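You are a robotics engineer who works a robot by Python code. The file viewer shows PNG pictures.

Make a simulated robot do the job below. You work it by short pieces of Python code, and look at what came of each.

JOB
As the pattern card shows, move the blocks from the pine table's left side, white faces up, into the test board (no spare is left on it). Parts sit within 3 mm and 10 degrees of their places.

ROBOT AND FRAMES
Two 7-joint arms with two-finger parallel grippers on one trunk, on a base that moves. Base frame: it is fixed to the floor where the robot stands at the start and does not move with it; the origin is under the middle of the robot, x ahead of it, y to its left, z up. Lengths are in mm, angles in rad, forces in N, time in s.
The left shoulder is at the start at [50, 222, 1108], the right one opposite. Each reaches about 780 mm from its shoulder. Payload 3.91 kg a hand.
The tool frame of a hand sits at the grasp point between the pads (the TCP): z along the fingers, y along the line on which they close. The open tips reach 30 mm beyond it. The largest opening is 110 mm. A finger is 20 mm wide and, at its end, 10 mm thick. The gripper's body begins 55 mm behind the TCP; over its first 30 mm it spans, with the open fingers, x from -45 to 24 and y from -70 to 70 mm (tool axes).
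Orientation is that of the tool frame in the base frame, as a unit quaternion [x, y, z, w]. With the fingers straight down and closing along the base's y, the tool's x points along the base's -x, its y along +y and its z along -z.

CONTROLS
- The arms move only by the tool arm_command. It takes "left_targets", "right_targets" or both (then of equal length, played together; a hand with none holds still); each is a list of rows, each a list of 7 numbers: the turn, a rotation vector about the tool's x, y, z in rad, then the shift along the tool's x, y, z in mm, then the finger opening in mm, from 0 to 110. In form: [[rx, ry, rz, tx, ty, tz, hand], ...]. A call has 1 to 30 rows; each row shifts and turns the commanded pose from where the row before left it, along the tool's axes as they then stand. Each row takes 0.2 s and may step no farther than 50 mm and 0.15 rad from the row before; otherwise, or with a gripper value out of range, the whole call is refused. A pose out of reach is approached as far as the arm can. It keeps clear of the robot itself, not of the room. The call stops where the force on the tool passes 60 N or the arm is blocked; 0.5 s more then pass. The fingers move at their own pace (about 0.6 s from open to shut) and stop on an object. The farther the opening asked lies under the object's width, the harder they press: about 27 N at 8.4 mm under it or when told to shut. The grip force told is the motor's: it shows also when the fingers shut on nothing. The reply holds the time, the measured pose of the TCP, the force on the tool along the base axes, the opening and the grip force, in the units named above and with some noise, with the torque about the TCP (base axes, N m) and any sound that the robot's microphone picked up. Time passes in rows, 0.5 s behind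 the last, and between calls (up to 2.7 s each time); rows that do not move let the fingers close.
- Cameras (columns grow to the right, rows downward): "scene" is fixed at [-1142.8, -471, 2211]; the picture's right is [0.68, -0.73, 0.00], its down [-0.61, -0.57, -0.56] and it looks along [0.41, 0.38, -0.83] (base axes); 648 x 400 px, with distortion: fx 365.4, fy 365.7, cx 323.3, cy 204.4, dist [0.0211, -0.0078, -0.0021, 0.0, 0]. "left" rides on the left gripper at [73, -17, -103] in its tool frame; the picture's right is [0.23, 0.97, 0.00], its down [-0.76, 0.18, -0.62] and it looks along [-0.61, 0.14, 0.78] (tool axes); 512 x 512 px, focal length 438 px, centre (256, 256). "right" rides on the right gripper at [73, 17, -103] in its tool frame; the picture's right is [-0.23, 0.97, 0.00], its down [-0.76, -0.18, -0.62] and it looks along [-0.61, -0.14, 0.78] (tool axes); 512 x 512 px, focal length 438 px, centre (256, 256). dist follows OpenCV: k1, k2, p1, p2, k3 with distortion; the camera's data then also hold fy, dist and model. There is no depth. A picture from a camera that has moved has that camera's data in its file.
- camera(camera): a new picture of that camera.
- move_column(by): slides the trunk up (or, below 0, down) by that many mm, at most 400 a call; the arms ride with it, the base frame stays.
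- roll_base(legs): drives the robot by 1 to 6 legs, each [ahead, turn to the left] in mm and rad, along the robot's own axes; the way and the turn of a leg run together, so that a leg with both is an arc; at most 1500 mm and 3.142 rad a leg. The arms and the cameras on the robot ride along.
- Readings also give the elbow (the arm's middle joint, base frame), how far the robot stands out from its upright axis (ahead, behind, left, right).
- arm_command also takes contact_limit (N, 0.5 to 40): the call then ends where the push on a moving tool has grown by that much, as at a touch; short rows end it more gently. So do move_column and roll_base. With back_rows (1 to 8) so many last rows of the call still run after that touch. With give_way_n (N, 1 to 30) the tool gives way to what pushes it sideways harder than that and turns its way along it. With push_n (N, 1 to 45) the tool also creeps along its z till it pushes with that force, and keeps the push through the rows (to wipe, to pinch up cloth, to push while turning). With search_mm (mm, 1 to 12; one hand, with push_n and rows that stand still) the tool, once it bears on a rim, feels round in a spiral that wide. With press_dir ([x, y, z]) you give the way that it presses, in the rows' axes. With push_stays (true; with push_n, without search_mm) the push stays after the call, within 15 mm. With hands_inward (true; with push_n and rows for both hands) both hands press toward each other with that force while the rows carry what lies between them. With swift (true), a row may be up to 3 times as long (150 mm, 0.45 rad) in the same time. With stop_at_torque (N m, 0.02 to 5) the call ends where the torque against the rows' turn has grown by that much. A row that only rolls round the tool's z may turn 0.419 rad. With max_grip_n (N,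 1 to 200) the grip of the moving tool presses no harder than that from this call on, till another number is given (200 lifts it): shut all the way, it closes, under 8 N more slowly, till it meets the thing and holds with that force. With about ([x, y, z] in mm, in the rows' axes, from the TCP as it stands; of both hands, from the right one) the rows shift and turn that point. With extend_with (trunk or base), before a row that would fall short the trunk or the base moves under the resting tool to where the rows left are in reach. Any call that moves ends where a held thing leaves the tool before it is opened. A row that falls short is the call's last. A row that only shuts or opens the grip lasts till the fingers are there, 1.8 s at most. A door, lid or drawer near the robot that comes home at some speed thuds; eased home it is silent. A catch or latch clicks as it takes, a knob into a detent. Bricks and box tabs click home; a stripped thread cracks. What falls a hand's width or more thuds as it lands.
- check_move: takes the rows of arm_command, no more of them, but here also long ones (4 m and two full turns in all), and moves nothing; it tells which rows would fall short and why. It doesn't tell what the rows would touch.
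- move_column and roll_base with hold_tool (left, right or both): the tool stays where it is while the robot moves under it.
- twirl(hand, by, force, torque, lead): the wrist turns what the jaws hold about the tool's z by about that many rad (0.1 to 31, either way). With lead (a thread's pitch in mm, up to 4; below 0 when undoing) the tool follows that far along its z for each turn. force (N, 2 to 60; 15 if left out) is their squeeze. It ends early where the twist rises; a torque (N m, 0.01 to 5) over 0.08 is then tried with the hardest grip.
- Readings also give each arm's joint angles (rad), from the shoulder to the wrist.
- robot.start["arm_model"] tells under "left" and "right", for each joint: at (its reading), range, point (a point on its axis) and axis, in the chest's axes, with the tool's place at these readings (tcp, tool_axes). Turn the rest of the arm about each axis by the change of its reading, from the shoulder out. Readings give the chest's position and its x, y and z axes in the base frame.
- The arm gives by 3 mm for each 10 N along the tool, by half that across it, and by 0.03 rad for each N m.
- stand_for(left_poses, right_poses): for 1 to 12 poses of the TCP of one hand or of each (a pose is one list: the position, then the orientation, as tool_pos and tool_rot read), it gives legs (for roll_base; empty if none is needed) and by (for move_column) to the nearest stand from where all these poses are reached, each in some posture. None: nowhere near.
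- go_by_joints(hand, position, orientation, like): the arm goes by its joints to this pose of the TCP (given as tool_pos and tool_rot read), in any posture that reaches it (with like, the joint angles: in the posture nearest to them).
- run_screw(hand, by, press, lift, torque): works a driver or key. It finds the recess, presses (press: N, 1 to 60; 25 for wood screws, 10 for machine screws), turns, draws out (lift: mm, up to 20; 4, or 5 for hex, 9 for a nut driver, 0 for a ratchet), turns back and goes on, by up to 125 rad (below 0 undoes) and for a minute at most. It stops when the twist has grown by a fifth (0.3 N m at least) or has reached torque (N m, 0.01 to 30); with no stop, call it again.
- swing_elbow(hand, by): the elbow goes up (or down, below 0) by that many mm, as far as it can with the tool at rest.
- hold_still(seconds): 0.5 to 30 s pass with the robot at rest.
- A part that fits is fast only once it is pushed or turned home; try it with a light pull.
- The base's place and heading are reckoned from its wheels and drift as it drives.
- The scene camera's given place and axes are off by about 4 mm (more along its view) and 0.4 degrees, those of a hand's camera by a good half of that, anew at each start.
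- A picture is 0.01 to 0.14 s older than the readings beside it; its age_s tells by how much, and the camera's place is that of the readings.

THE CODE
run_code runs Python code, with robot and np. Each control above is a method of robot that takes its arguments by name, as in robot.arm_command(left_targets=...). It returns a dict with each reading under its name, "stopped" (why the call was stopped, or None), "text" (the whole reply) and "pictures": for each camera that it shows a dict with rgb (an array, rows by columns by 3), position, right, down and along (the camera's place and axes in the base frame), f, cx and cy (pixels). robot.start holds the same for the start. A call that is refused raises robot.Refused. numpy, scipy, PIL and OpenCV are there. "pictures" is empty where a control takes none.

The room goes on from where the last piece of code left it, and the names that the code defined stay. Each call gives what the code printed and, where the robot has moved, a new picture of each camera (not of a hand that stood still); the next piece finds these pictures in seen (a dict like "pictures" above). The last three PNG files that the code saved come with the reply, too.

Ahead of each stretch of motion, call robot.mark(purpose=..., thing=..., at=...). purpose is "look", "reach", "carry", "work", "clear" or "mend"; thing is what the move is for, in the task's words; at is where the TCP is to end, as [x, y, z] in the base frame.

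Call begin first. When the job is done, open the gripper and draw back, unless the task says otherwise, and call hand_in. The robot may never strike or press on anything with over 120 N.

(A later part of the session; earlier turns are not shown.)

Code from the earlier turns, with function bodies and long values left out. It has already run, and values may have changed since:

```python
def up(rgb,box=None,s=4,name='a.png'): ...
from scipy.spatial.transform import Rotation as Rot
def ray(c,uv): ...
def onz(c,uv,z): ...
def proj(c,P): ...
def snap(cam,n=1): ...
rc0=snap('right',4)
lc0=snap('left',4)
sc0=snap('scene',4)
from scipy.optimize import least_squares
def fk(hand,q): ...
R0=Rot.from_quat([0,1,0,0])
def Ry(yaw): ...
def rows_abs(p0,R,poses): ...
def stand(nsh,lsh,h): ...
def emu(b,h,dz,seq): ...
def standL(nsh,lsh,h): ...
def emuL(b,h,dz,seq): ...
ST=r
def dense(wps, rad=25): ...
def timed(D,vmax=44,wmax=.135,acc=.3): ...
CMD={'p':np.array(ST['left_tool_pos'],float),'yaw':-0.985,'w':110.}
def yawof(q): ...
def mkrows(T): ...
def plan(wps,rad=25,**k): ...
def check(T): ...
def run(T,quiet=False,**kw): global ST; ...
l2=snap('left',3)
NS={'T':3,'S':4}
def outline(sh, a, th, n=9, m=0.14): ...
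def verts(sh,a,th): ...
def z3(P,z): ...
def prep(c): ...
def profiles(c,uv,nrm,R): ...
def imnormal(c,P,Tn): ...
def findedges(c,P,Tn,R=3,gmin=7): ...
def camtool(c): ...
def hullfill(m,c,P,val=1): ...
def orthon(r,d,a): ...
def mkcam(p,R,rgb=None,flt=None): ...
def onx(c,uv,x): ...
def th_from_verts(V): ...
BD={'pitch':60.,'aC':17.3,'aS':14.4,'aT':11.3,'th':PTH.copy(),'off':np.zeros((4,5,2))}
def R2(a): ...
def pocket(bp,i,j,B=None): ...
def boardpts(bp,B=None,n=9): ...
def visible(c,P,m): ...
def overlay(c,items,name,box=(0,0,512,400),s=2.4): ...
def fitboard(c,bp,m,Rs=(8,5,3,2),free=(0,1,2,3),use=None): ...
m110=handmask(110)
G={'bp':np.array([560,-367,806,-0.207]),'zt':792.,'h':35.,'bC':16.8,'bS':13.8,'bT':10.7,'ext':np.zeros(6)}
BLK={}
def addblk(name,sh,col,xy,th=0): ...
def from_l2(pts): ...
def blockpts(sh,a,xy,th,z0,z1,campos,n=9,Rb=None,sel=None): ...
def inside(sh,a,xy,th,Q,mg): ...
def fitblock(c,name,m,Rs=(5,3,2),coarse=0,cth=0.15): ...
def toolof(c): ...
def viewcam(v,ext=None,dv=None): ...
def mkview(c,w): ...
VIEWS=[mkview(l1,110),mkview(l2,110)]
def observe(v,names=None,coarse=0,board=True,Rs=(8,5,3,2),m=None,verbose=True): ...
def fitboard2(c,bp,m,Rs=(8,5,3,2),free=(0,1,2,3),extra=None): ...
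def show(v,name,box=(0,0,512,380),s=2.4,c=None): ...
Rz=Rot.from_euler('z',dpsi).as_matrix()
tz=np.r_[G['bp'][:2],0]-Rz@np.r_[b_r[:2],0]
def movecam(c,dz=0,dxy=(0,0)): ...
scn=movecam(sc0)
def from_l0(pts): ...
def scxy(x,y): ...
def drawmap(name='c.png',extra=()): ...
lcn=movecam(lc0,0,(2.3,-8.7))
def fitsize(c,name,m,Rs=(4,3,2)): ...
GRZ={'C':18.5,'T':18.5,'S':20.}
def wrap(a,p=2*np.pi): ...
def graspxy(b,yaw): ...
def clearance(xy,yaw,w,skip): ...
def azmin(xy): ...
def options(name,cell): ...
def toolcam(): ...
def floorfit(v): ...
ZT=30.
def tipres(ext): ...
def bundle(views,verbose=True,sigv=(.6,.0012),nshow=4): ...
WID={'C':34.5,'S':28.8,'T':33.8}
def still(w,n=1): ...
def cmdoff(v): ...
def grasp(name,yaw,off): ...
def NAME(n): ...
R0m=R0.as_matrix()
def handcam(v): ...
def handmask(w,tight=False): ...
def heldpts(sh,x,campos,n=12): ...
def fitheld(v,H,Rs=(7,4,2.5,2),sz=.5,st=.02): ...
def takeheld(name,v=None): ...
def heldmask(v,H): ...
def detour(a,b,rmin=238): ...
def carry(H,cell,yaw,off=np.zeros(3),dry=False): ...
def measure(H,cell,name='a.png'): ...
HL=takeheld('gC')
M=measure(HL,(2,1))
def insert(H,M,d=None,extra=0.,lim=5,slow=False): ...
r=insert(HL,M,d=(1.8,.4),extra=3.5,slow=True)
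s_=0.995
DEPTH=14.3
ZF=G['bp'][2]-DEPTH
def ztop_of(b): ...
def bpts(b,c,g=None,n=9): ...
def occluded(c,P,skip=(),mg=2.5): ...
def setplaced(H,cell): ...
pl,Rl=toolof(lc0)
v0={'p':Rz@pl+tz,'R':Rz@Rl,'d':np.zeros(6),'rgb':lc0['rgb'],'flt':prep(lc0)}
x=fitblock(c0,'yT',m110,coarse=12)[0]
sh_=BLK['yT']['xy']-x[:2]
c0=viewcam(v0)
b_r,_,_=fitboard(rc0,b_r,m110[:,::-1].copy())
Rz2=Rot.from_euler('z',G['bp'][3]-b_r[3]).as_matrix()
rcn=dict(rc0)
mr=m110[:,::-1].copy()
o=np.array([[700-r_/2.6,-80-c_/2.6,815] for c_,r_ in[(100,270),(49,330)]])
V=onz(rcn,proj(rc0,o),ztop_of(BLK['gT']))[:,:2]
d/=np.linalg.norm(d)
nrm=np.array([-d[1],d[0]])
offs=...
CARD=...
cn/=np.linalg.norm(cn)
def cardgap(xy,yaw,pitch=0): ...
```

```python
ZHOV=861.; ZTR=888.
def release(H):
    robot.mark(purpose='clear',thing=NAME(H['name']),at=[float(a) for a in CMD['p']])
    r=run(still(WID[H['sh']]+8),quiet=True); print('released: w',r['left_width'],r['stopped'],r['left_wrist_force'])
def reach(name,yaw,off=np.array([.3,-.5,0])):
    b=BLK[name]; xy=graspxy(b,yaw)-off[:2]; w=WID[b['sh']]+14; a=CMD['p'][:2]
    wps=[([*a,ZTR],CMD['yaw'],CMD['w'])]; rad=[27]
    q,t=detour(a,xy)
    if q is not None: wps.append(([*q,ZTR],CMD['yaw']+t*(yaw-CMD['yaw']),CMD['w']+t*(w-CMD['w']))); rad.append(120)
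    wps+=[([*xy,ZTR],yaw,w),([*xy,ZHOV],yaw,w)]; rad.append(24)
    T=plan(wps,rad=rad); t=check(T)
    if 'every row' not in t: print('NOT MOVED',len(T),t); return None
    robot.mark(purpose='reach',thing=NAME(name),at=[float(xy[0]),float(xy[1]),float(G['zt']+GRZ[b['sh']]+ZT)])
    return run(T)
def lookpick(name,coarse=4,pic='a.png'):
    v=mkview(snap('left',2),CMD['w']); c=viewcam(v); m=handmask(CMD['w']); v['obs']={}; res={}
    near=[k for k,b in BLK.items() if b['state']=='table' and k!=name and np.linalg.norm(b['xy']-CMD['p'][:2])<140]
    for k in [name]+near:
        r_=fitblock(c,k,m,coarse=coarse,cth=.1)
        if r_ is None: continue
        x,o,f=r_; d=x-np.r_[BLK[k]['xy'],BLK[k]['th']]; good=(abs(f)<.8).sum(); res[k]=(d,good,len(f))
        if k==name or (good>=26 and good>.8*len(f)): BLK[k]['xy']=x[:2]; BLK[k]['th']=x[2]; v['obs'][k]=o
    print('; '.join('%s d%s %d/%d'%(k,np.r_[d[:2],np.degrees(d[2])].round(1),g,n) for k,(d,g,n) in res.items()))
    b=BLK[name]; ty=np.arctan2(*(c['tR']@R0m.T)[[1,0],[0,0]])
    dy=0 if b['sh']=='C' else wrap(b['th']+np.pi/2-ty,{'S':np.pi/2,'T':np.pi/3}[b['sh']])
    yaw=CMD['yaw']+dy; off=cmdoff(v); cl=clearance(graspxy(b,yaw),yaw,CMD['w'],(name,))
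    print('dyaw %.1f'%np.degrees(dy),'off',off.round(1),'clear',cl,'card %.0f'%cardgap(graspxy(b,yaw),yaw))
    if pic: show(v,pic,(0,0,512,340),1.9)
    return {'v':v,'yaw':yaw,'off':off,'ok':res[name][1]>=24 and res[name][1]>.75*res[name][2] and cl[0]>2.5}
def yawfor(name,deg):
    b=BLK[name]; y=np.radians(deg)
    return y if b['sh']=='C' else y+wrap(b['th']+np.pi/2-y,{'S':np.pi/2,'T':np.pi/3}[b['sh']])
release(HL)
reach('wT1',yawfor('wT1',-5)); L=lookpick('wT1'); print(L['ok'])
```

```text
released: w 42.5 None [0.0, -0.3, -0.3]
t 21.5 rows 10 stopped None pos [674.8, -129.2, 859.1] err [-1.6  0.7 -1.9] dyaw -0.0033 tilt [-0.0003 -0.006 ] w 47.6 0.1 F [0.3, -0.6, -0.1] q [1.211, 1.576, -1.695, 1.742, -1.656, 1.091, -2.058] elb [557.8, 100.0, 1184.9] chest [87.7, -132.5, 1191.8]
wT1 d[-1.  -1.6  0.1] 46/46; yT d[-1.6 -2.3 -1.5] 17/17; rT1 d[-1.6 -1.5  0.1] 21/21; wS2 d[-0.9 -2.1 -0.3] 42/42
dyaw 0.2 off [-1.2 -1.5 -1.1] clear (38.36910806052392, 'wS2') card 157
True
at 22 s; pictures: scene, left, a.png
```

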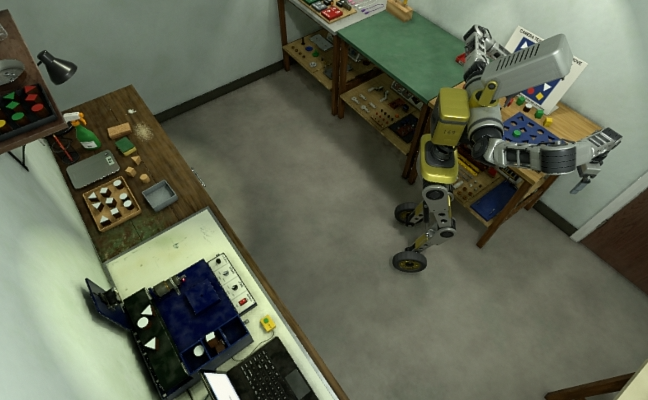

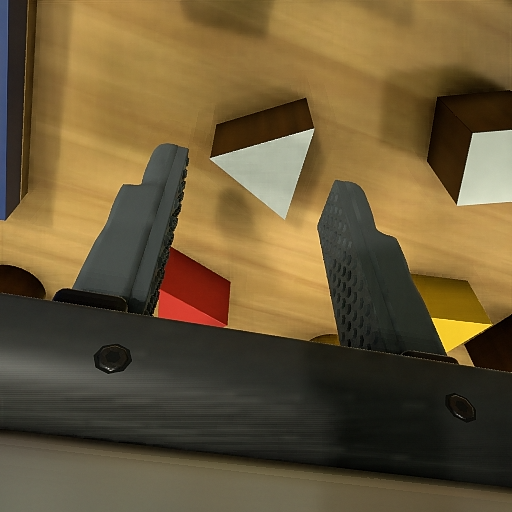

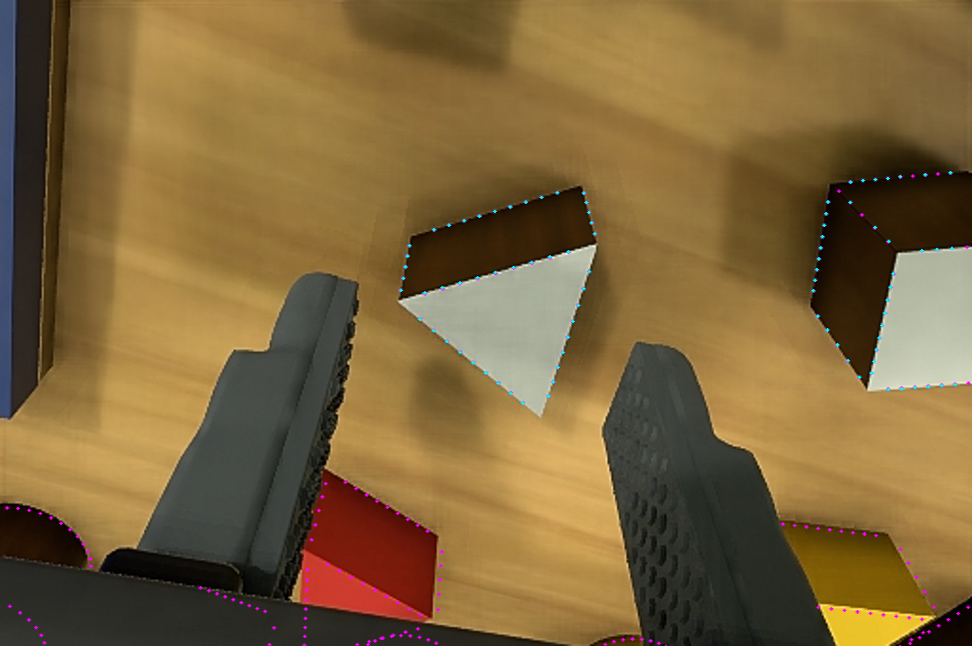

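```python
def viewz(v,names):
    # height of this view from the known block sizes
    c=viewcam(v); items=[(k,)+v['obs'][k] for k in names if k in v['obs']]
    x0=np.r_[0,np.concatenate([np.r_[BLK[k]['xy'],BLK[k]['th']] for k,*_ in items])]
    def f(x):
        cc=dict(c); cc['position']=c['position']+[0,0,x[0]]
        return np.r_[np.concatenate([((proj(cc,bpts({**BLK[k],'xy':x[1+3*i:3+3*i],'th':x[3+3*i]},cc)[0][idx])-e)*nr).sum(1) for i,(k,idx,e,nr) in enumerate(items)]),x[0]*.6,(x-x0)[3::3]*.1]
    x=least_squares(f,x0,loss='cauchy',f_scale=.6).x
    return x[0],{k:x[1+3*i:4+3*i] for i,(k,*_) in enumerate(items)}
def refine(L,name):
    v=L['v']; dz,xs=viewz(v,list(v['obs'])); v['d'][2]+=dz
    for k,x in xs.items(): BLK[k]['xy']=x[:2]; BLK[k]['th']=x[2]
    L['off']=cmdoff(v); print('view dz %.2f'%dz,'off',L['off'].round(1))
def placeyaw(H,cell,deg):
    y=np.radians(deg)
    return y if H['sh']=='C' else y+wrap(pocket(G['bp'],*cell)[1]-H['x'][3]-y,2*np.pi/NS[H['sh']])
OFFB=np.array([-.5,-.3,.8])
def pickcarry(name,L,cell,deg):
    global HL,M
    r=grasp(name,L['yaw'],L['off'])
    if r['stopped'] or abs(r['left_width']-(WID[name[1]]-1.3))>2 or r['left_finger_force']<12: print('CHECK GRASP'); return False
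    HL=takeheld(name); vg=mkview(snap('left',1),WID[name[1]]); x=fitheld(vg,HL,sz=.8,st=.01); HL['xg']=x.copy(); HL['x0'][2]=x[2]
    print('in hand',x[:3].round(2),np.degrees(x[3:]-HL['x0'][3:]).round(1),HL['n'])
    y=placeyaw(HL,cell,deg); print('place yaw %.1f'%np.degrees(y))
    if carry(HL,cell,y,OFFB) is None: return False
    M=measure(HL,cell); return True
refine(L,'wT1')
pickcarry('wT1',L,(3,1),43)
```

```text
view dz -0.17 off [-1.2 -1.5 -1.3]
t 23.5 rows 5 stopped None pos [675.4, -131.5, 829.3] err [-1.5 -1.  -0.1] dyaw 0.0032 tilt [-0.0022 -0.0039] w 33.2 21.6 F [-0.5, -0.7, 0.2] q [1.154, 1.518, -1.73, 1.682, -1.663, 1.0, -2.046] elb [565.6, 82.9, 1175.5] chest [87.7, -132.5, 1191.8]
in hand [ -0.26   5.71 -48.63] [-0.1  0.3 -0.5] (43, 43)
place yaw 43.2
t 26.2 rows 11 stopped None pos [485.5, -287.8, 862.5] err [-0.3 -0.6 -1.1] dyaw 0.0029 tilt [-0.0037 -0.0015] w 33.2 21.8 F [-0.2, 0.1, 0.2] q [1.267, 1.089, -1.723, 2.091, -1.913, 1.278, -0.34] elb [597.7, -35.8, 1140.1] chest [88.0, -133.3, 1190.6]
held [ -0.28   5.7  -48.61] ang [-0.09  0.34 -0.48] res 0.05 (44, 43) | board d [-0.92  -1.043  0.382  0.   ] 81 res 0.10
need d [ 0.23 -0.13] dth 0.03 deg gap 12.38 own pocket off [-0.   -0.01] 16 axis [ 0.    -0.007] tcp-cmd [-1.57 -1.06  0.54]
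at 26 s; pictures: scene, left, a.png
```

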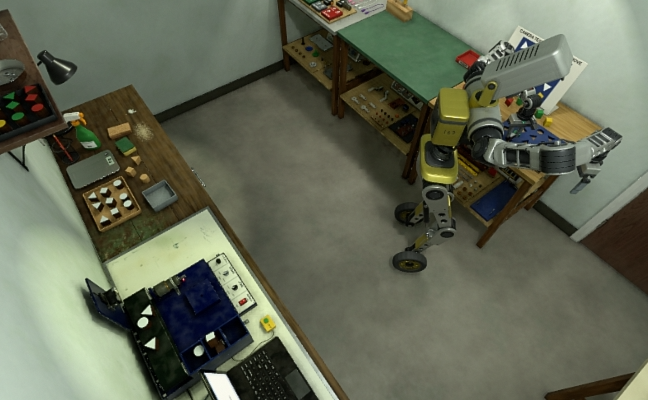

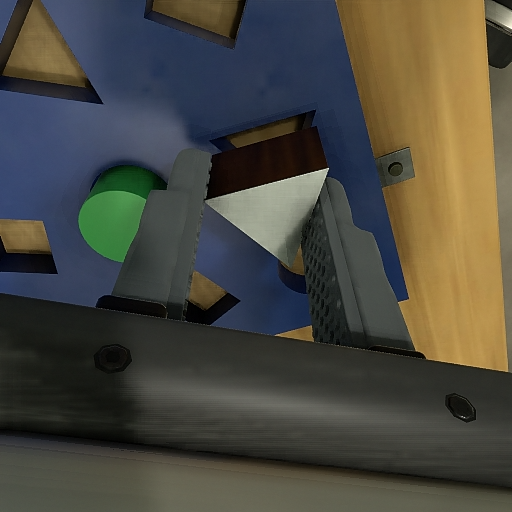

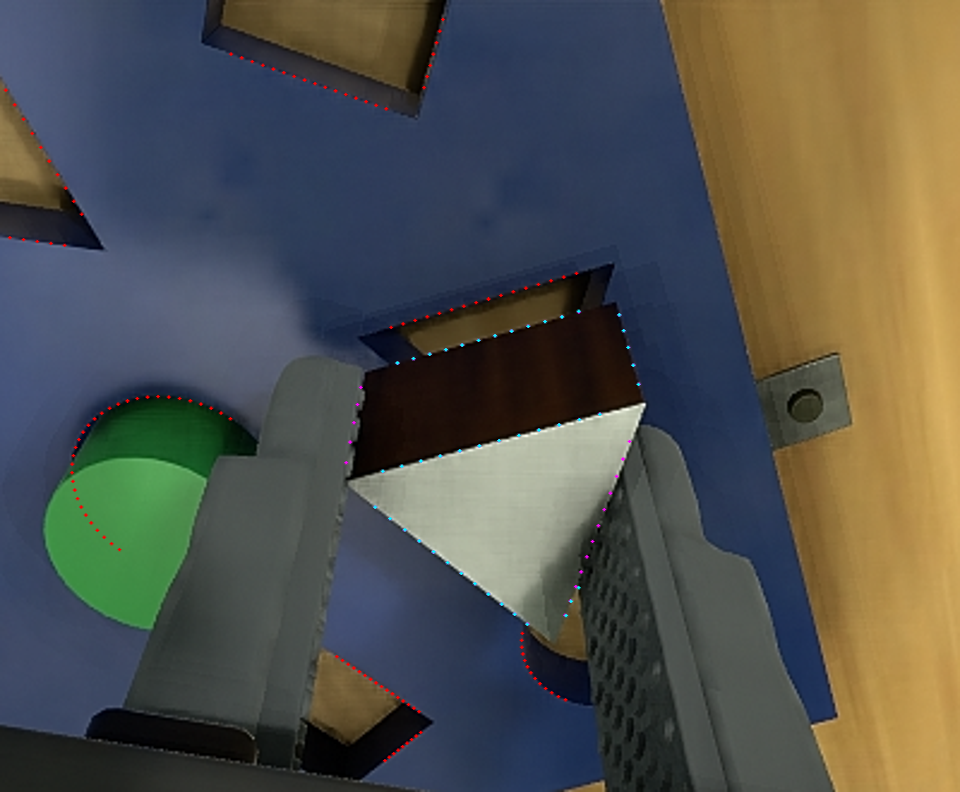

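```python
def insert(H,M,extra=-.2,lim=6):
    d=M['d']; w=CMD['w']; p=CMD['p'].copy(); yaw=CMD['yaw']+M['dth']
    xy=p[:2]+d-(R2(yaw)-R2(CMD['yaw']))@H['x'][:2]; zr=p[2]-M['gap']; zf=zr-DEPTH-extra
    rows=[[*(p[:2]+(xy-p[:2])*.75),p[2]-3,CMD['yaw']+.75*M['dth'],w],[*xy,(p[2]-3+zr+1.5)/2,yaw,w],[*xy,zr+1.5,yaw,w],[*xy,zr-2,yaw,w],[*xy,zr-6.5,yaw,w],[*xy,zr-11,yaw,w],[*xy,zf,yaw,w]]
    robot.mark(purpose='carry',thing=NAME(H['name']),at=[float(xy[0]),float(xy[1]),float(zf)])
    r=run(np.array(rows),quiet=True,contact_limit=lim)
    print('insert: t',r['t'],'stopped',r['stopped'],'z',r['left_tool_pos'][2],'rim %.1f floor %.1f'%(zr,zr-DEPTH),'F',r['left_wrist_force'],'w',r['left_width'])
    return r
def seated(H,M,pic='b.png'):
    v=mkview(snap('left',1),WID[H['sh']]); c=viewcam(v); hc=handcam(v); x=H['x']
    P,Tn,ok,kd=heldpts(H['sh'],x,hc['position']); k=ok&(kd==0)&visible(hc,P,handmask(WID[H['sh']],True))
    e,nr,o,g=findedges(hc,P[k],Tn[k],4,gmin=4); slip=np.percentile(abs(((proj(hc,P[k])-e)*nr).sum(1)[o]),80)
    m=heldmask(v,H); bp,ob,f=fitboard2(c,G['bp'],m,(8,5,3,2)) if (visible(c,boardpts(G['bp'])[0],m)&~occluded(c,boardpts(G['bp'])[0])).sum()>14 else (G['bp'],None,[0])
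    bot=c['tp']+c['tR']@R0m.T@x[:3]; pc,_=pocket(bp,*M['cell']); gap=bot[2]-bp[2]
    print('seated: depth %.1f'%-gap,'off',(bot[:2]-pc).round(2),'slip px %.2f'%slip,'n',len(f))
    if pic: up(v['rgb'],(100,60,420,300),2.5,pic)
    return gap,slip
def finish(H,M):
    r=insert(H,M); gap,slip=seated(H,M)
    zexp=CMD['p'][2]; ok=gap<-DEPTH+1.8 and slip<1.5 and abs(r['left_tool_pos'][2]-zexp)<3.2
    if ok and r['stopped']: CMD['p'][2]+=max(0,gap+DEPTH)
    if not ok: print('NOT SEATED'); return False
    setplaced(H,M['cell']); release(H); return True
if finish(HL,M):
    reach('wC3',np.radians(-20)); L=lookpick('wC3',coarse=7); print(L['ok'])
```

```text
insert: t 27.8 stopped None z 836.9 rim 851.2 floor 836.9 F [-0.8, 1.6, 3.2] w 33.2
seated: depth 13.2 off [ 0.33 -0.1 ] slip px 0.12 n 47
released: w 42.0 None [0.3, -0.2, 0.2]
t 32.0 rows 13 stopped None pos [516.3, -103.5, 860.1] err [-0.4  1.  -0.9] dyaw -0.0006 tilt [ 0.002  -0.0003] w 48.2 0.0 F [0.1, 0.1, 0.7] q [1.166, 1.772, -1.841, 2.361, -2.026, 1.058, -1.805] elb [527.4, 141.1, 1202.3] chest [88.6, -133.1, 1189.0]
wC3 d[-0.3  4.   0. ] 44/44; wS3 d[-2.8  1.2 -0.6] 39/39; wS4 d[-2.2  0.9 -0.5] 22/22; wC2 d[-2.1  1.   0. ] 19/19; gT d[-0.6  1.1 -0.2] 58/58
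dyaw 0.0 off [-2.2  1.6  0.1] clear (-1.4146867975232986, 'wS3') card 318
False
at 32 s; pictures: scene, left, b.png, a.png
```

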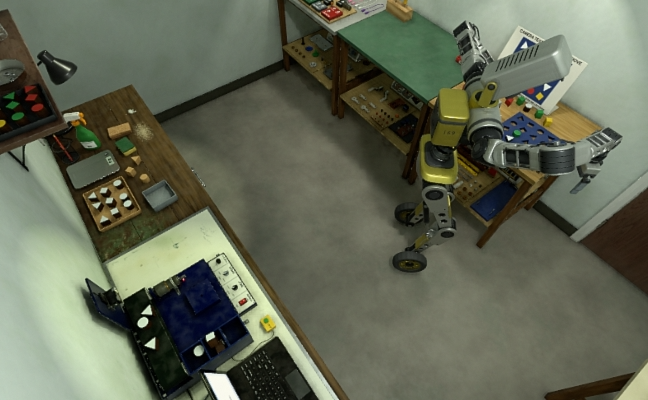

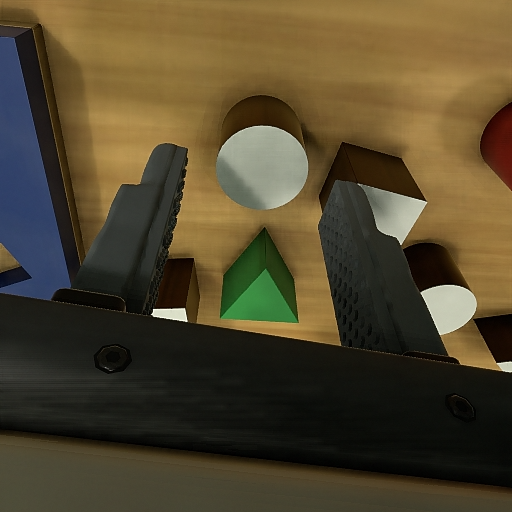

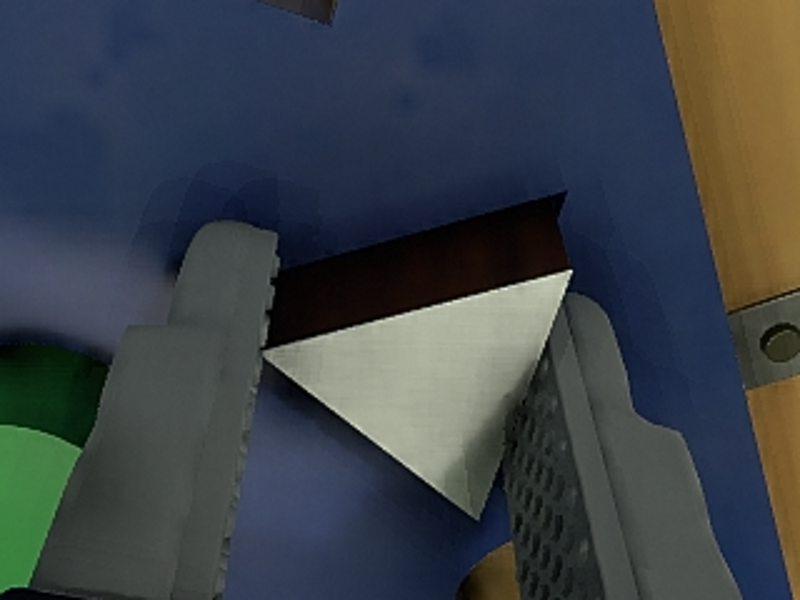

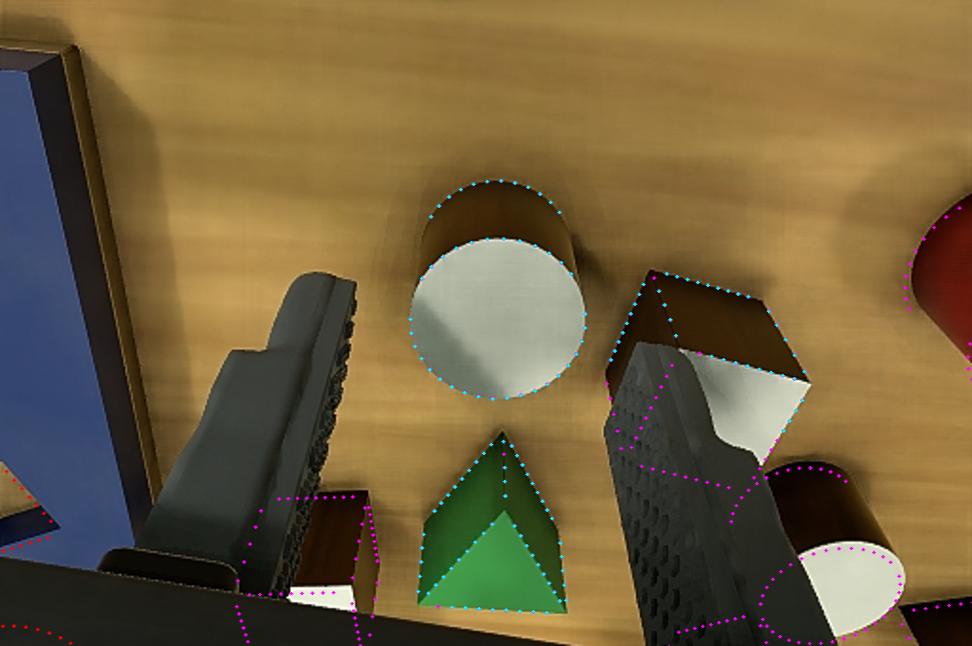

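```python
WB=[0.]
def bpts(b,c,g=None,n=9):
    g=g or G; z0=ZF if b.get('state')=='placed' else g['zt']
    return blockpts(b['sh'],g['b'+b['sh']]+(.06 if b.get('col')=='w' else 0),b['xy'],b['th'],z0,z0+g['h'+b['sh']],c['position'],n)
def heldpts(sh,x,campos,n=12):
    h=G['h'+sh]; P,Tn,ok,kd=blockpts(sh,G['b'+sh]+(.06 if HL['name'][0]=='w' else 0),np.zeros(2),x[3],0,h,campos-x[:3],n)
    R=Rot.from_rotvec([x[4],x[5],0]).as_matrix(); return P@R.T+x[:3],Tn@R.T,ok,kd
refine(L,'wC3')
for d in range(-70,50,10): print(d,clearance(BLK['wC3']['xy'],np.radians(d),48.5,('wC3',)))
print(ST['left joints allow a turn about the tool\'s z of'] if 'left joints allow a turn about the tool\'s z of' in ST else ST['text'])
for n,cell in(('rC',(3,3)),('wC2',(0,2)),('wC1',(1,3)),('yC1',(1,0))): options(n,cell)
```

```text
view dz 0.13 off [-2.2  1.6  0.2]
-70 (3.0961679867631324, 'wS3')
-60 (0.2531429930442062, 'wS3')
-50 (-1.5372870570053274, 'wS3')
-40 (-2.220728622014489, 'wS3')
-30 (-1.6492618748221979, 'wS3')
-20 (-1.372554471126101, 'wS3')
-10 (-2.196762704182581, 'wS3')
0 (-1.8939262118593465, 'wS3')
10 (3.1247099588416782, 'wS3')
20 (8.721326855520344, 'wS3')
30 (13.62825803740649, 'wS3')
40 (17.952102394731824, 'wS3')
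[1.222, -4.887]
rC [533.  10.] -> (3, 3) [ 455. -405.] min yaw -40 / -104
  pick  -40 clear 23.8 wS3 card 307 place [-40.]
  pick  -30 clear 17.9 wS3 card 315 place [-30.]
  pick  -20 clear 13.5 wS3 card 325 place [-20.]
  pick  -10 clear 12.5 wS3 card 332 place [-10.]
  pick    0 clear 13.6 wS3 card 321 place [0.]
  pick   10 clear 13.4 wS3 card 311 place [10.]
  pick   20 clear 12.4 wS3 card 304 place [20.]
  pick   30 clear 14.9 wS3 card 299 place [30.]
  pick   40 clear 19.3 wS3 card 296 place [40.]
  pick   50 clear 24.5 wS3 card 296 place [50.]
  pick   60 clear 26.2 wC2 card 299 place [60.]
  pick   70 clear 25.8 wC2 card 304 place [70.]
  pick   80 clear 25.0 wC2 card 308 place [80.]
wC2 [603. -26.] -> (0, 2) [ 650. -383.] min yaw -43 / -66
  pick  -40 clear 12.0 wS3 card 230 place [-40.]
  pick  -30 clear 15.4 wS3 card 238 place [-30.]
  pick  -20 clear 20.9 wS3 card 248 place [-20.]
  pick  -10 clear 26.9 wS3 card 255 place [-10.]
  pick    0 clear 30.8 gT card 244 place [0.]
  pick   10 clear 28.5 wS2 card 235 place [10.]
  pick   20 clear 22.9 wS2 card 227 place [20.]
  pick   30 clear 17.2 wS2 card 222 place [30.]
  pick   40 clear 12.1 wS2 card 220 place [40.]
  pick   50 clear  7.7 wS2 card 220 place [50.]
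  pick   60 clear  4.2 wS2 card 222 place [60.]
  pick   70 clear  4.1 wS2 card 227 place [70.]
  pick   80 clear  4.7 wS2 card 232 place [80.]
wC1 [ 786. -252.] -> (1, 3) [ 576. -431.] min yaw -35 / -79
  pick  -30 clear  7.2 gS1 card  13 place [-30.]
  pick  -20 clear  8.0 gS1 card  23 place [-20.]
  pick  -10 clear  7.0 gS1 card  31 place [-10.]
  pick    0 clear  7.1 gS1 card  19 place [0.]
  pick   10 clear  8.4 gS1 card  10 place [10.]
  pick   20 clear 12.0 gS1 card   3 place [20.]
  pick   30 clear 17.8 gS1 card  -2 place [30.]
  pick   40 clear 23.6 gS1 card  -5 place [40.]
  pick   50 clear 28.4 gS1 card  -5 place [50.]
  pick   60 clear 32.8 gS1 card  -3 place [60.]
  pick   70 clear 33.8 gS1 card   2 place [70.]
  pick   80 clear 29.5 gS1 card   7 place [80.]
yC1 [814. -64.] -> (1, 0) [ 615. -249.] min yaw -17 / -72
  pick  -10 clear 20.1 yC2 card  41 place [-10.]
  pick    0 clear 20.9 yC2 card  30 place [0.]
  pick   10 clear 21.3 yC2 card  21 place [10.]
  pick   20 clear 18.5 yT card  13 place [20.]
  pick   30 clear 18.1 yT card   8 place [30.]
  pick   40 clear 19.2 yT card   6 place [40.]
  pick   50 clear 18.7 yT card   5 place [50.]
  pick   60 clear 17.9 yT card   8 place [60.]
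  pick   70 clear 20.0 yT card  13 place [70.]
  pick   80 clear 23.3 yT card  18 place [80.]
at 32 s; pictures: none, as the robot has not moved
```

```python
def grasp(name,yaw,off):
    b=BLK[name]; xy=graspxy(b,yaw)-off[:2]; z=G['zt']+GRZ[b['sh']]+ZT-off[2]; big=abs(yaw-CMD['yaw'])>.15
    T=plan([([*xy,CMD['p'][2]-(7 if big else 10)],yaw,CMD['w']),([*xy,z],yaw,CMD['w'])],rad=2 if big else 6,vmax=20,acc=.45)
    T=np.vstack([T,[*xy,z,yaw,WID[b['sh']]-8]])
    robot.mark(purpose='reach',thing=NAME(name),at=[float(xy[0]),float(xy[1]),float(z)])
    r=run(T,quiet=True); print('grasp: t',r['t'],'stopped',r['stopped'],'w',r['left_width'],r['left_finger_force'],'F',r['left_wrist_force'],'err',(np.array(r['left_tool_pos'])-CMD['p']).round(1))
    return r
L['yaw']=np.radians(22); OFFB=np.array([-.7,-.2,.3])
pickcarry('wC3',L,(3,0),0)
```

```text
grasp: t 34.8 stopped None w 33.5 21.6 F [-0.5, 0.5, 0.8] err [-2.5  0.6 -0.5]
in hand [  0.13   0.21 -47.84] [ 0.  -0.1 -0.2] (52, 52)
place yaw 0.0
t 36.9 rows 8 stopped None pos [492.5, -221.7, 861.1] err [-2.3  1.1 -2.2] dyaw 0.0020 tilt [ 0.    -0.004] w 33.5 21.7 F [-0.5, -0.5, 0.5] q [1.225, 1.316, -1.758, 2.236, -1.981, 1.222, -1.154] elb [585.1, 30.0, 1154.7] chest [89.0, -133.4, 1192.2]
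held [  0.12   0.16 -47.84] ang [ 0.   -0.11 -0.26] res 0.08 (52, 51) | board d [-1.059  0.31  -0.066 -0.001] 32 res 0.07
need d [-0.2  -0.61] dth 0.00 deg gap 12.43 own pocket off [-0.03  0.02] 28 axis [-0.005  0.004] tcp-cmd [-1.49  0.89 -0.34]
at 37 s; pictures: scene, left, a.png
```

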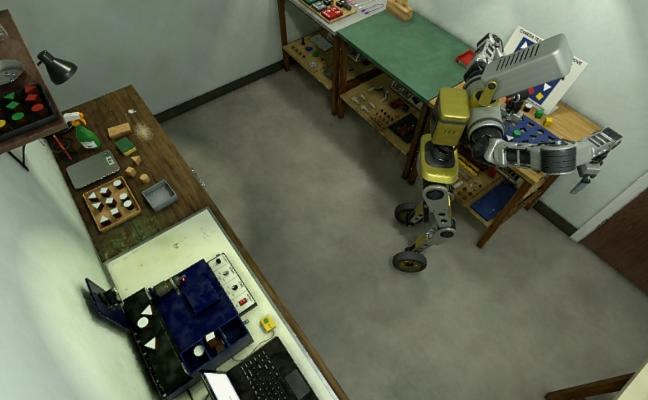

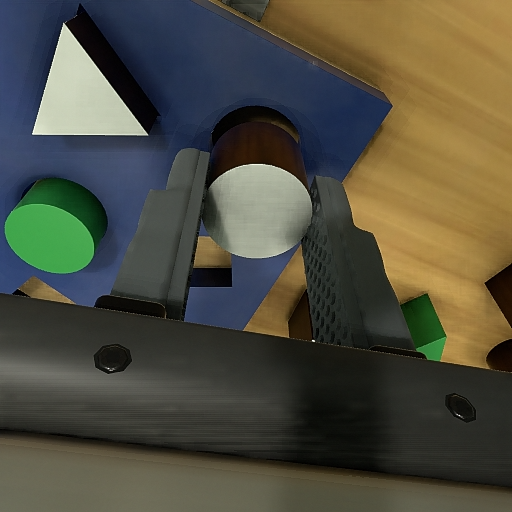

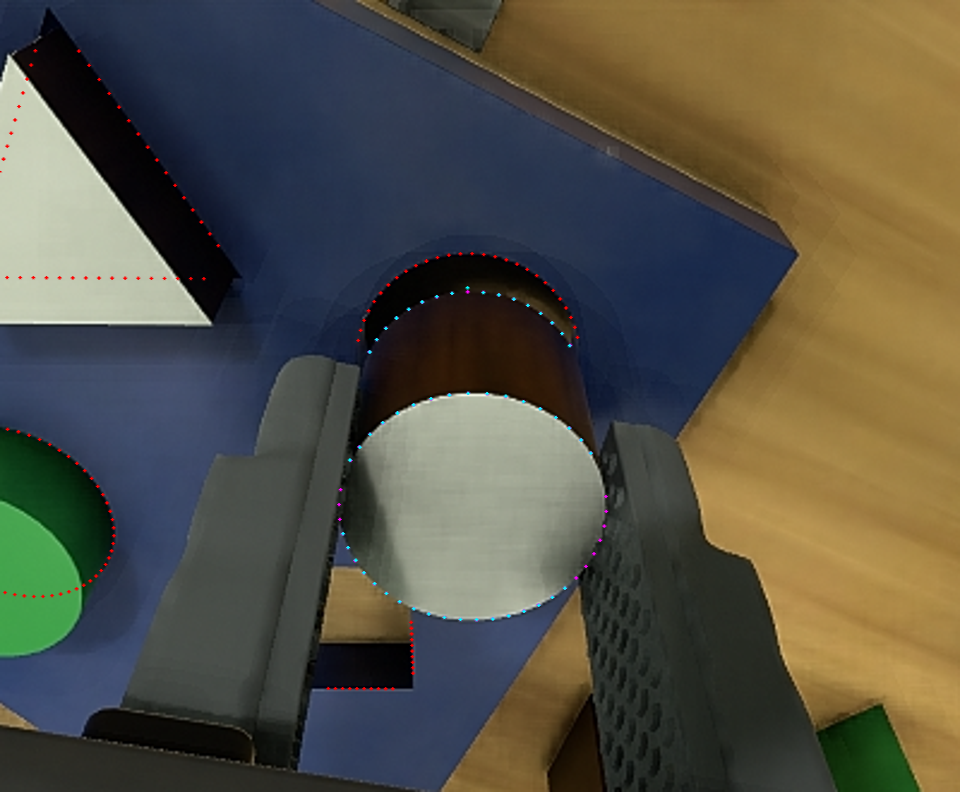

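```python
def bluecam(c):
    d=dict(c); f=prep(c)[2]; d['flt']=[f,f*0,f*0]; return d
def fitboard2(c,bp,m,Rs=(8,5,3,2),free=(0,1,2,3),extra=None,szz=1.2):
    bp=np.array(bp,float); b0=bp.copy(); free=list(free); full=[b['cell'][0]*5+b['cell'][1] for b in BLK.values() if b['state']=='placed']
    P0,Tn0,ID=boardpts(G['bp']); isf=np.isin(ID,full); N=np.c_[Tn0[:,1],-Tn0[:,0]]; dv=c['position']-P0; fac=(dv[:,:2]*N).sum(1)/np.linalg.norm(dv,axis=1)
    vis=np.where(isf,(fac>.12)&~occluded(c,P0,mg=.2),~occluded(c,P0))
    for R in Rs:
        P,Tn,ID=boardpts(bp); v=visible(c,P,m)&vis
        idx=np.where(v)[0]; e,nr,ok,g=findedges(c,P[idx],Tn[idx],R); e2,_,ok2,_=findedges(bluecam(c),P[idx],Tn[idx],R,gmin=5)
        e=np.where(isf[idx,None],e2,e); ok=np.where(isf[idx],ok2,ok); idx,e,nr=idx[ok],e[ok],nr[ok]
        Lc=(P[idx,:2]-bp[:2])@R2(bp[3]); cen=Lc.mean(0); wt=np.where(isf[idx],.7,1)
        def f(x):
            b=bp.copy(); b[free]=x; Q=z3(Lc@R2(b[3]).T+b[:2],b[2]); return np.r_[((proj(c,Q)-e)*nr).sum(1)*wt,((b-b0)/[20,20,szz*2,.01])[free]]
        s=least_squares(f,bp[free],loss='cauchy',f_scale=max(.4,R/6),x_scale=np.array([1,1,1,.01])[free]); bp[free]=s.x
    return bp,(idx,e,nr),s.fun[:len(idx)]
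M=measure(HL,(3,0),None)
def nextblock(name,deg,coarse=4):
    global L
    y=yawfor(name,deg); cl=clearance(graspxy(BLK[name],y),y,WID[name[1]]+14,(name,))
    if cl[0]<4: print('tight',cl); return
    if reach(name,y,np.array([-1.5,0,0])) is None: return
    L=lookpick(name,coarse=coarse); refine(L,name); print('ok',L['ok'])
if np.linalg.norm(M['d'])<1.2 and finish(HL,M): nextblock('rC',-5)
```

```text
held [  0.12   0.16 -47.84] ang [ 0.   -0.11 -0.26] res 0.07 (52, 51) | board d [-1.136  0.32  -0.103 -0.001] 54 res 0.08
need d [-0.19 -0.56] dth 0.00 deg gap 12.47 own pocket off [-0.02 -0.03] 27 axis [-0.005  0.003] tcp-cmd [-1.49  0.89 -0.34]
insert: t 38.6 stopped None z 834.8 rim 850.8 floor 836.5 F [-0.1, -0.5, 0.3] w 33.5
seated: depth 13.8 off [-0.07 -1.14] slip px 0.14 n 1
released: w 42.7 None [0.4, 0.2, -0.3]
t 41.6 rows 10 stopped None pos [531.6, 11.4, 859.6] err [-2.4  1.6 -1.4] dyaw -0.0048 tilt [0. 0.] w 47.3 0.0 F [0.9, 0.2, -0.4] q [1.187, 2.157, -1.993, 2.292, -1.946, 0.878, -2.023] elb [435.5, 207.4, 1236.3] chest [88.2, -133.1, 1190.3]
rC d[-1.8  0.7  0. ] 34/37; rT2 d[-1.1  0.3 -0. ] 34/35; wS3 d[ 0.6 -0.2  0.3] 40/40; wC2 d[-1.6  0.5  0. ] 17/17
dyaw 0.0 off [-1.6  0.8 -2.4] clear (13.95642120320574, 'wS3') card 328
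view dz 0.49 off [-1.6  0.8 -1.9]
ok True
at 42 s; pictures: scene, left, b.png, a.png
```

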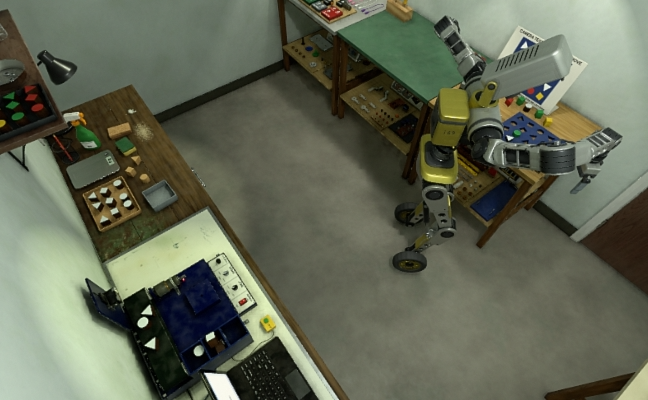

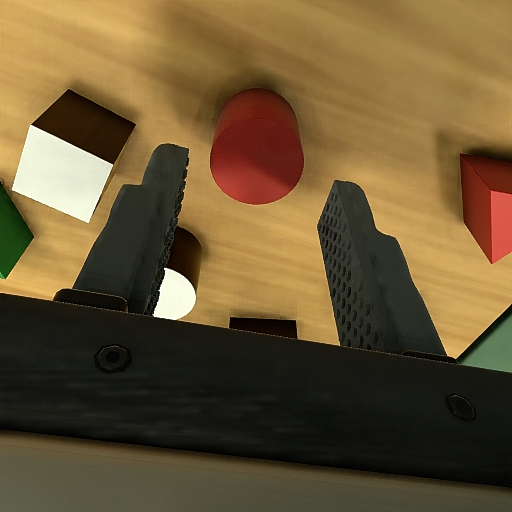

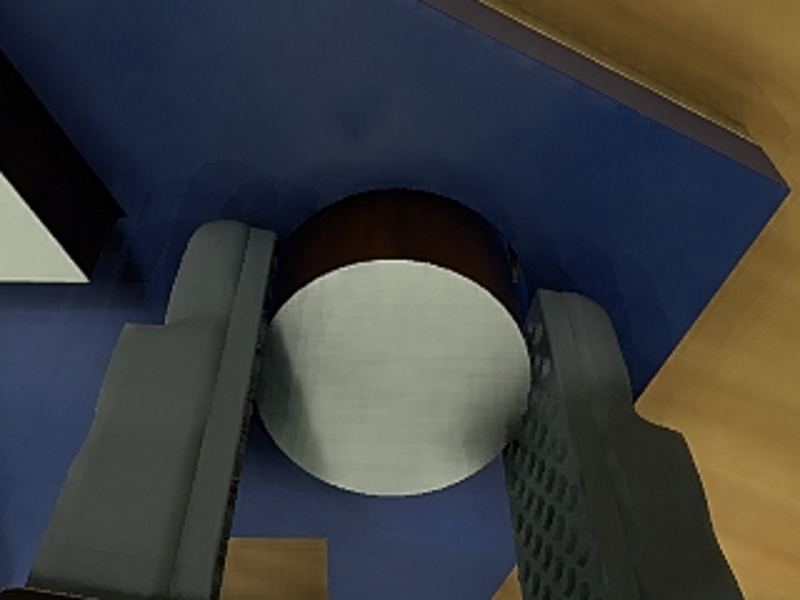

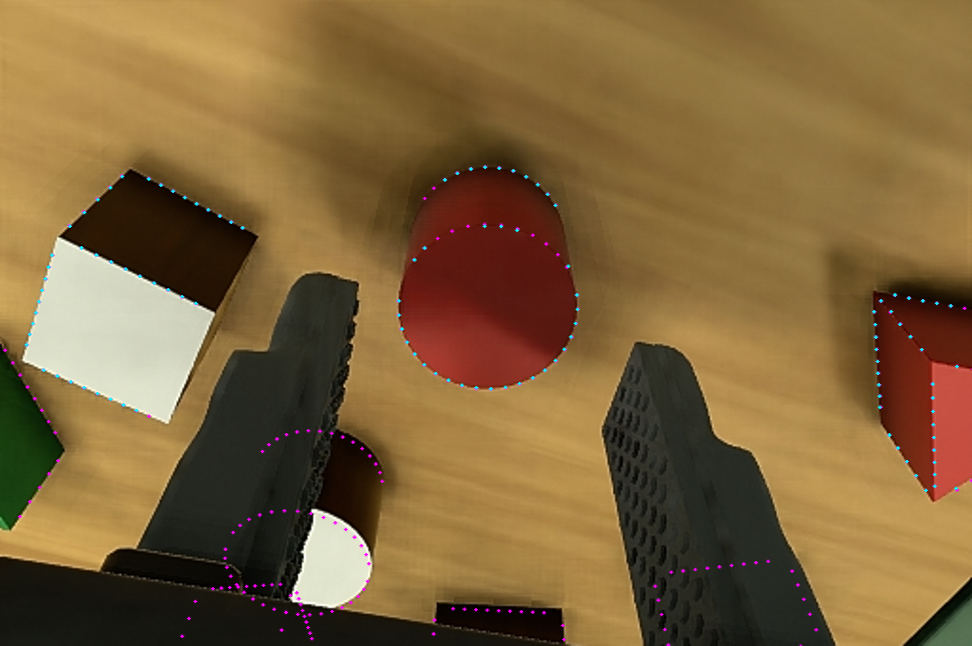

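```python
def seated(H,M,pic='b.png'):
    v=mkview(snap('left',1),WID[H['sh']]); c=viewcam(v); hc=handcam(v); x=H['x']
    P,Tn,ok,kd=heldpts(H['sh'],x,hc['position']); k=ok&(kd==0)&visible(hc,P,handmask(WID[H['sh']],True))
    e,nr,o,g=findedges(hc,P[k],Tn[k],4,gmin=4); slip=np.percentile(abs(((proj(hc,P[k])-e)*nr).sum(1)[o]),80)
    m=heldmask(v,H)
    try: bp,ob,f=fitboard2(c,G['bp'],m,(8,5,3,2))
    except Exception as ex: bp,f=M['bp'],[]
    if len(f)<25: bp=M['bp']
    bot=c['tp']+c['tR']@RH().T@x[:3]; pc,_=pocket(bp,*M['cell']); gap=bot[2]-bp[2]
    print('seated: depth %.1f'%-gap,'off',(bot[:2]-pc).round(2),'slip px %.2f'%slip,'n',len(f))
    if pic: up(v['rgb'],(100,60,420,300),2,pic)
    return gap,slip
def RH(): return R0m
OFFB=np.array([-.5,.2,-.2])
pickcarry('rC',L,(3,3),-15)
```

```text
grasp: t 43.4 stopped None w 33.5 21.9 F [0.0, 0.1, 0.1] err [-0.6  1.9 -0.7]
in hand [ -0.01   0.27 -49.65] [0.  0.  0.2] (44, 44)
place yaw -15.0
t 46.9 rows 15 stopped None pos [454.8, -406.6, 864.3] err [-0.9 -1.4 -1.3] dyaw -0.0050 tilt [-0.0005 -0.004 ] w 33.3 21.8 F [-0.1, -0.8, -0.6] q [1.33, 0.686, -1.702, 1.749, -1.812, 1.326, -1.319] elb [577.5, -152.4, 1129.3] chest [87.7, -133.7, 1187.5]
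held [  0.     0.19 -49.71] ang [ 0.   -0.08  0.16] res 0.12 (52, 51) | board d [-0.143  2.2   -0.515  0.002] 144 res 0.09
need d [0.34 0.1 ] dth 0.00 deg gap 12.82 own pocket off [-0.03  0.02] 28 axis [0.001 0.003] tcp-cmd [-1.    2.36 -0.84]
at 47 s; pictures: scene, left, a.png
```

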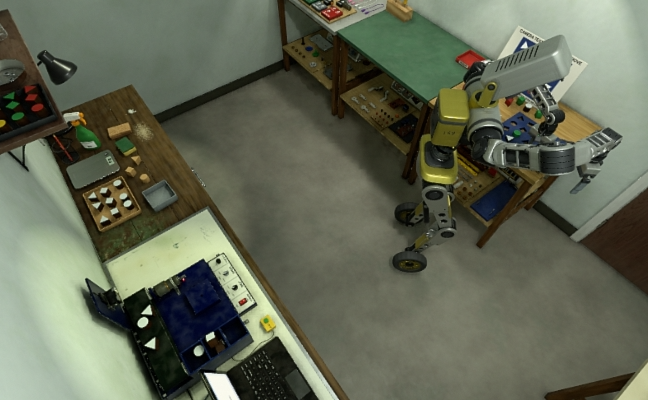

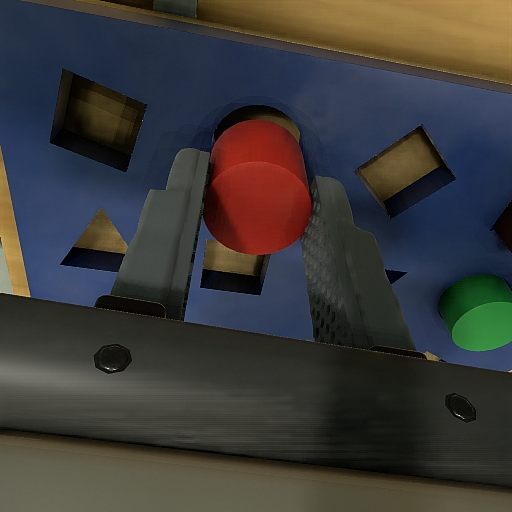

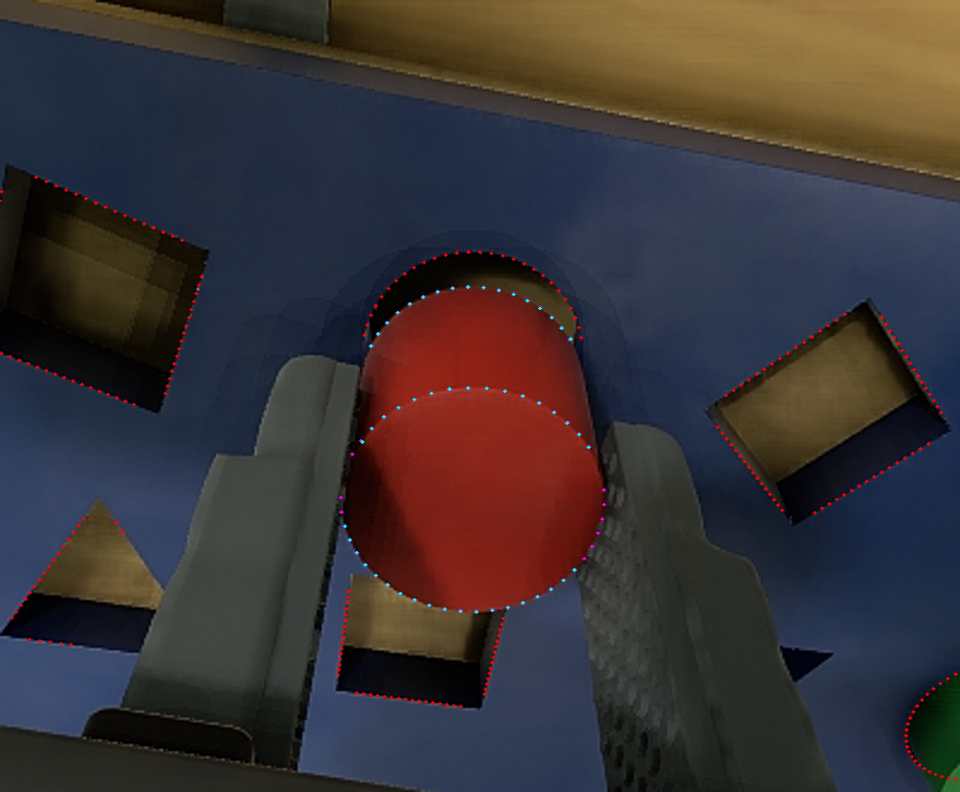

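```python
c2=viewcam(VIEWS[1])
def rot2(u,v): return (511-(u/2.5-.5),511-(140+v/2.5-.5))
foot=onz(c2,rot2(1020,410),G['zt']); d=ray(c2,rot2(1087,168)); lat=np.array([-cn[1],cn[0],0]); t=((foot-c2['position'])@lat)/(d@lat); Q=c2['position']+t*d
print('card foot',foot.round(),'edge pt',Q.round(),'lean',np.arctan2((Q-foot)[:2]@cn,Q[2]-foot[2]))
if finish(HL,M): nextblock('yS',27)
```

```text
card foot [ 818. -360.  780.] edge pt [ 855. -368.  890.] lean 0.3303501193616703
insert: t 48.6 stopped None z 837.9 rim 852.8 floor 838.5 F [0.0, -0.2, 0.1] w 33.3
seated: depth 14.1 off [0.51 0.1 ] slip px 0.16 n 101
released: w 42.8 None [-0.2, 0.0, 0.4]
t 52.0 rows 11 stopped None pos [748.2, -383.1, 861.0] err [-0.2 -0.7  0. ] dyaw -0.0021 tilt [-0.0024  0.0015] w 42.8 0.1 F [0.0, -0.2, 0.2] q [1.306, 0.621, -1.545, 0.576, -1.58, 1.323, -1.726] elb [568.6, -170.9, 1123.7] chest [87.7, -133.7, 1187.5]
yS d[-0.5 -1.   0.2] 41/41; gS2 d[-0.6 -0.5 -0.2] 35/35
dyaw 0.3 off [-0.3 -0.7  0.5] clear (31.237201825586844, 'gS2') card 55
view dz -0.16 off [-0.3 -0.7  0.3]
ok True
at 52 s; pictures: scene, left, b.png, a.png
```

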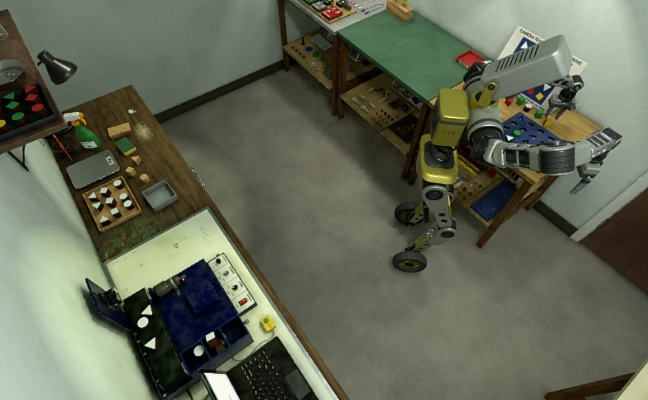

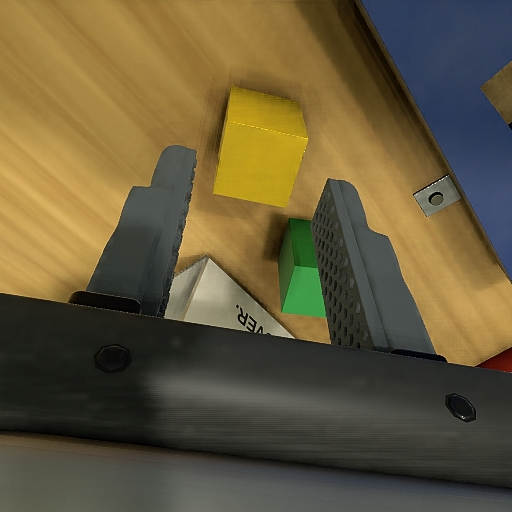

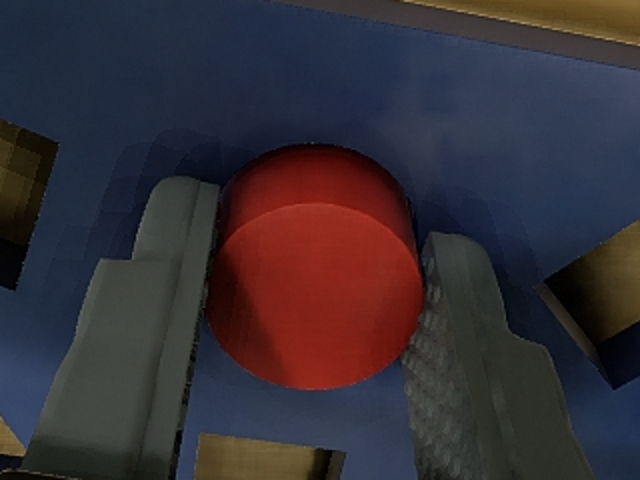

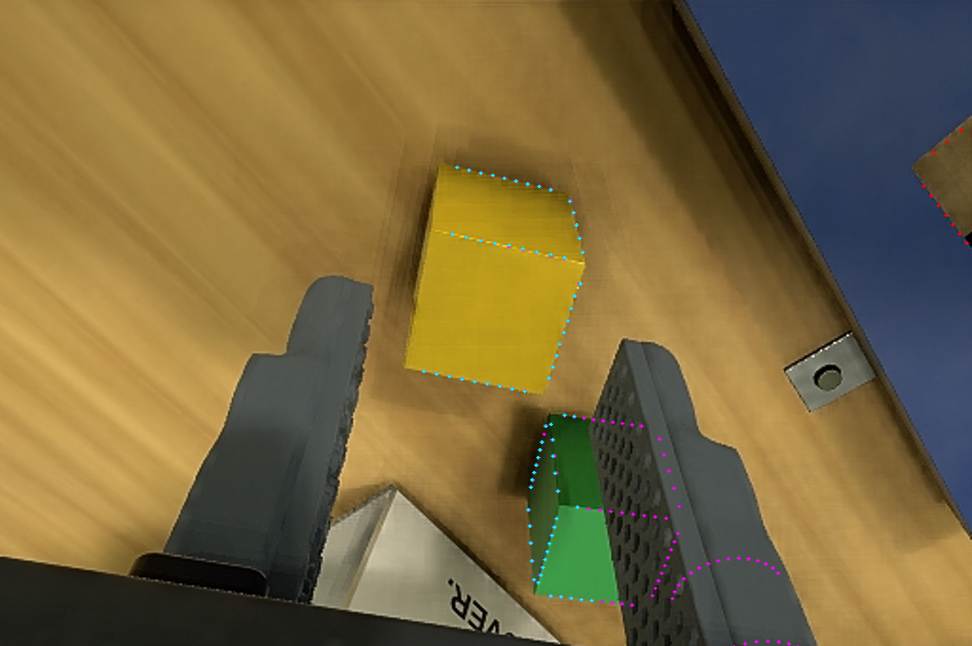

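```python
cy_=viewcam(L['v']); ft=onz(cy_,(395/1.9-.5,487/1.9-.5),G['zt']+2); d=ray(cy_,(348/1.9-.5,608/1.9-.5)); t=((ft-cy_['position'])@lat)/(d@lat); Q=cy_['position']+t*d
print('card foot',ft.round(),'edge pt',Q.round(),'lean',np.arctan2((Q-ft)[:2]@cn,Q[2]-ft[2]))
pickcarry('yS',L,(3,4),63)
```

```text
card foot [ 815. -358.  782.] edge pt [ 826. -361.  820.] lean 0.27590138399252245
grasp: t 53.8 stopped None w 27.9 22.0 F [-0.4, 0.1, 0.7] err [-0.7 -1.  -0.4]
in hand [  0.07   0.11 -49.57] [-0.1 -0.1  0. ] (40, 39)
place yaw 63.1
t 56.6 rows 12 stopped None pos [441.1, -466.4, 864.1] err [-1.7 -0.8 -1.4] dyaw -0.0014 tilt [ 0.0004 -0.0045] w 27.9 21.7 F [0.3, 0.6, 0.4] q [1.307, 0.487, -1.641, 1.496, -1.792, 1.361, -0.016] elb [549.9, -205.6, 1118.3] chest [89.0, -132.7, 1190.3]
held [ -0.14   0.1  -49.47] ang [-0.36 -0.27  0.48] res 0.08 (40, 40) | board d [-0.787 -0.017 -1.185 -0.001] 53 res 0.13
need d [0.   0.23] dth 0.25 deg gap 12.12 own pocket off [-0.01 -0.02] 16 axis [0.001 0.012] tcp-cmd [-1.26  0.38 -2.36]
at 57 s; pictures: scene, left, a.png
```

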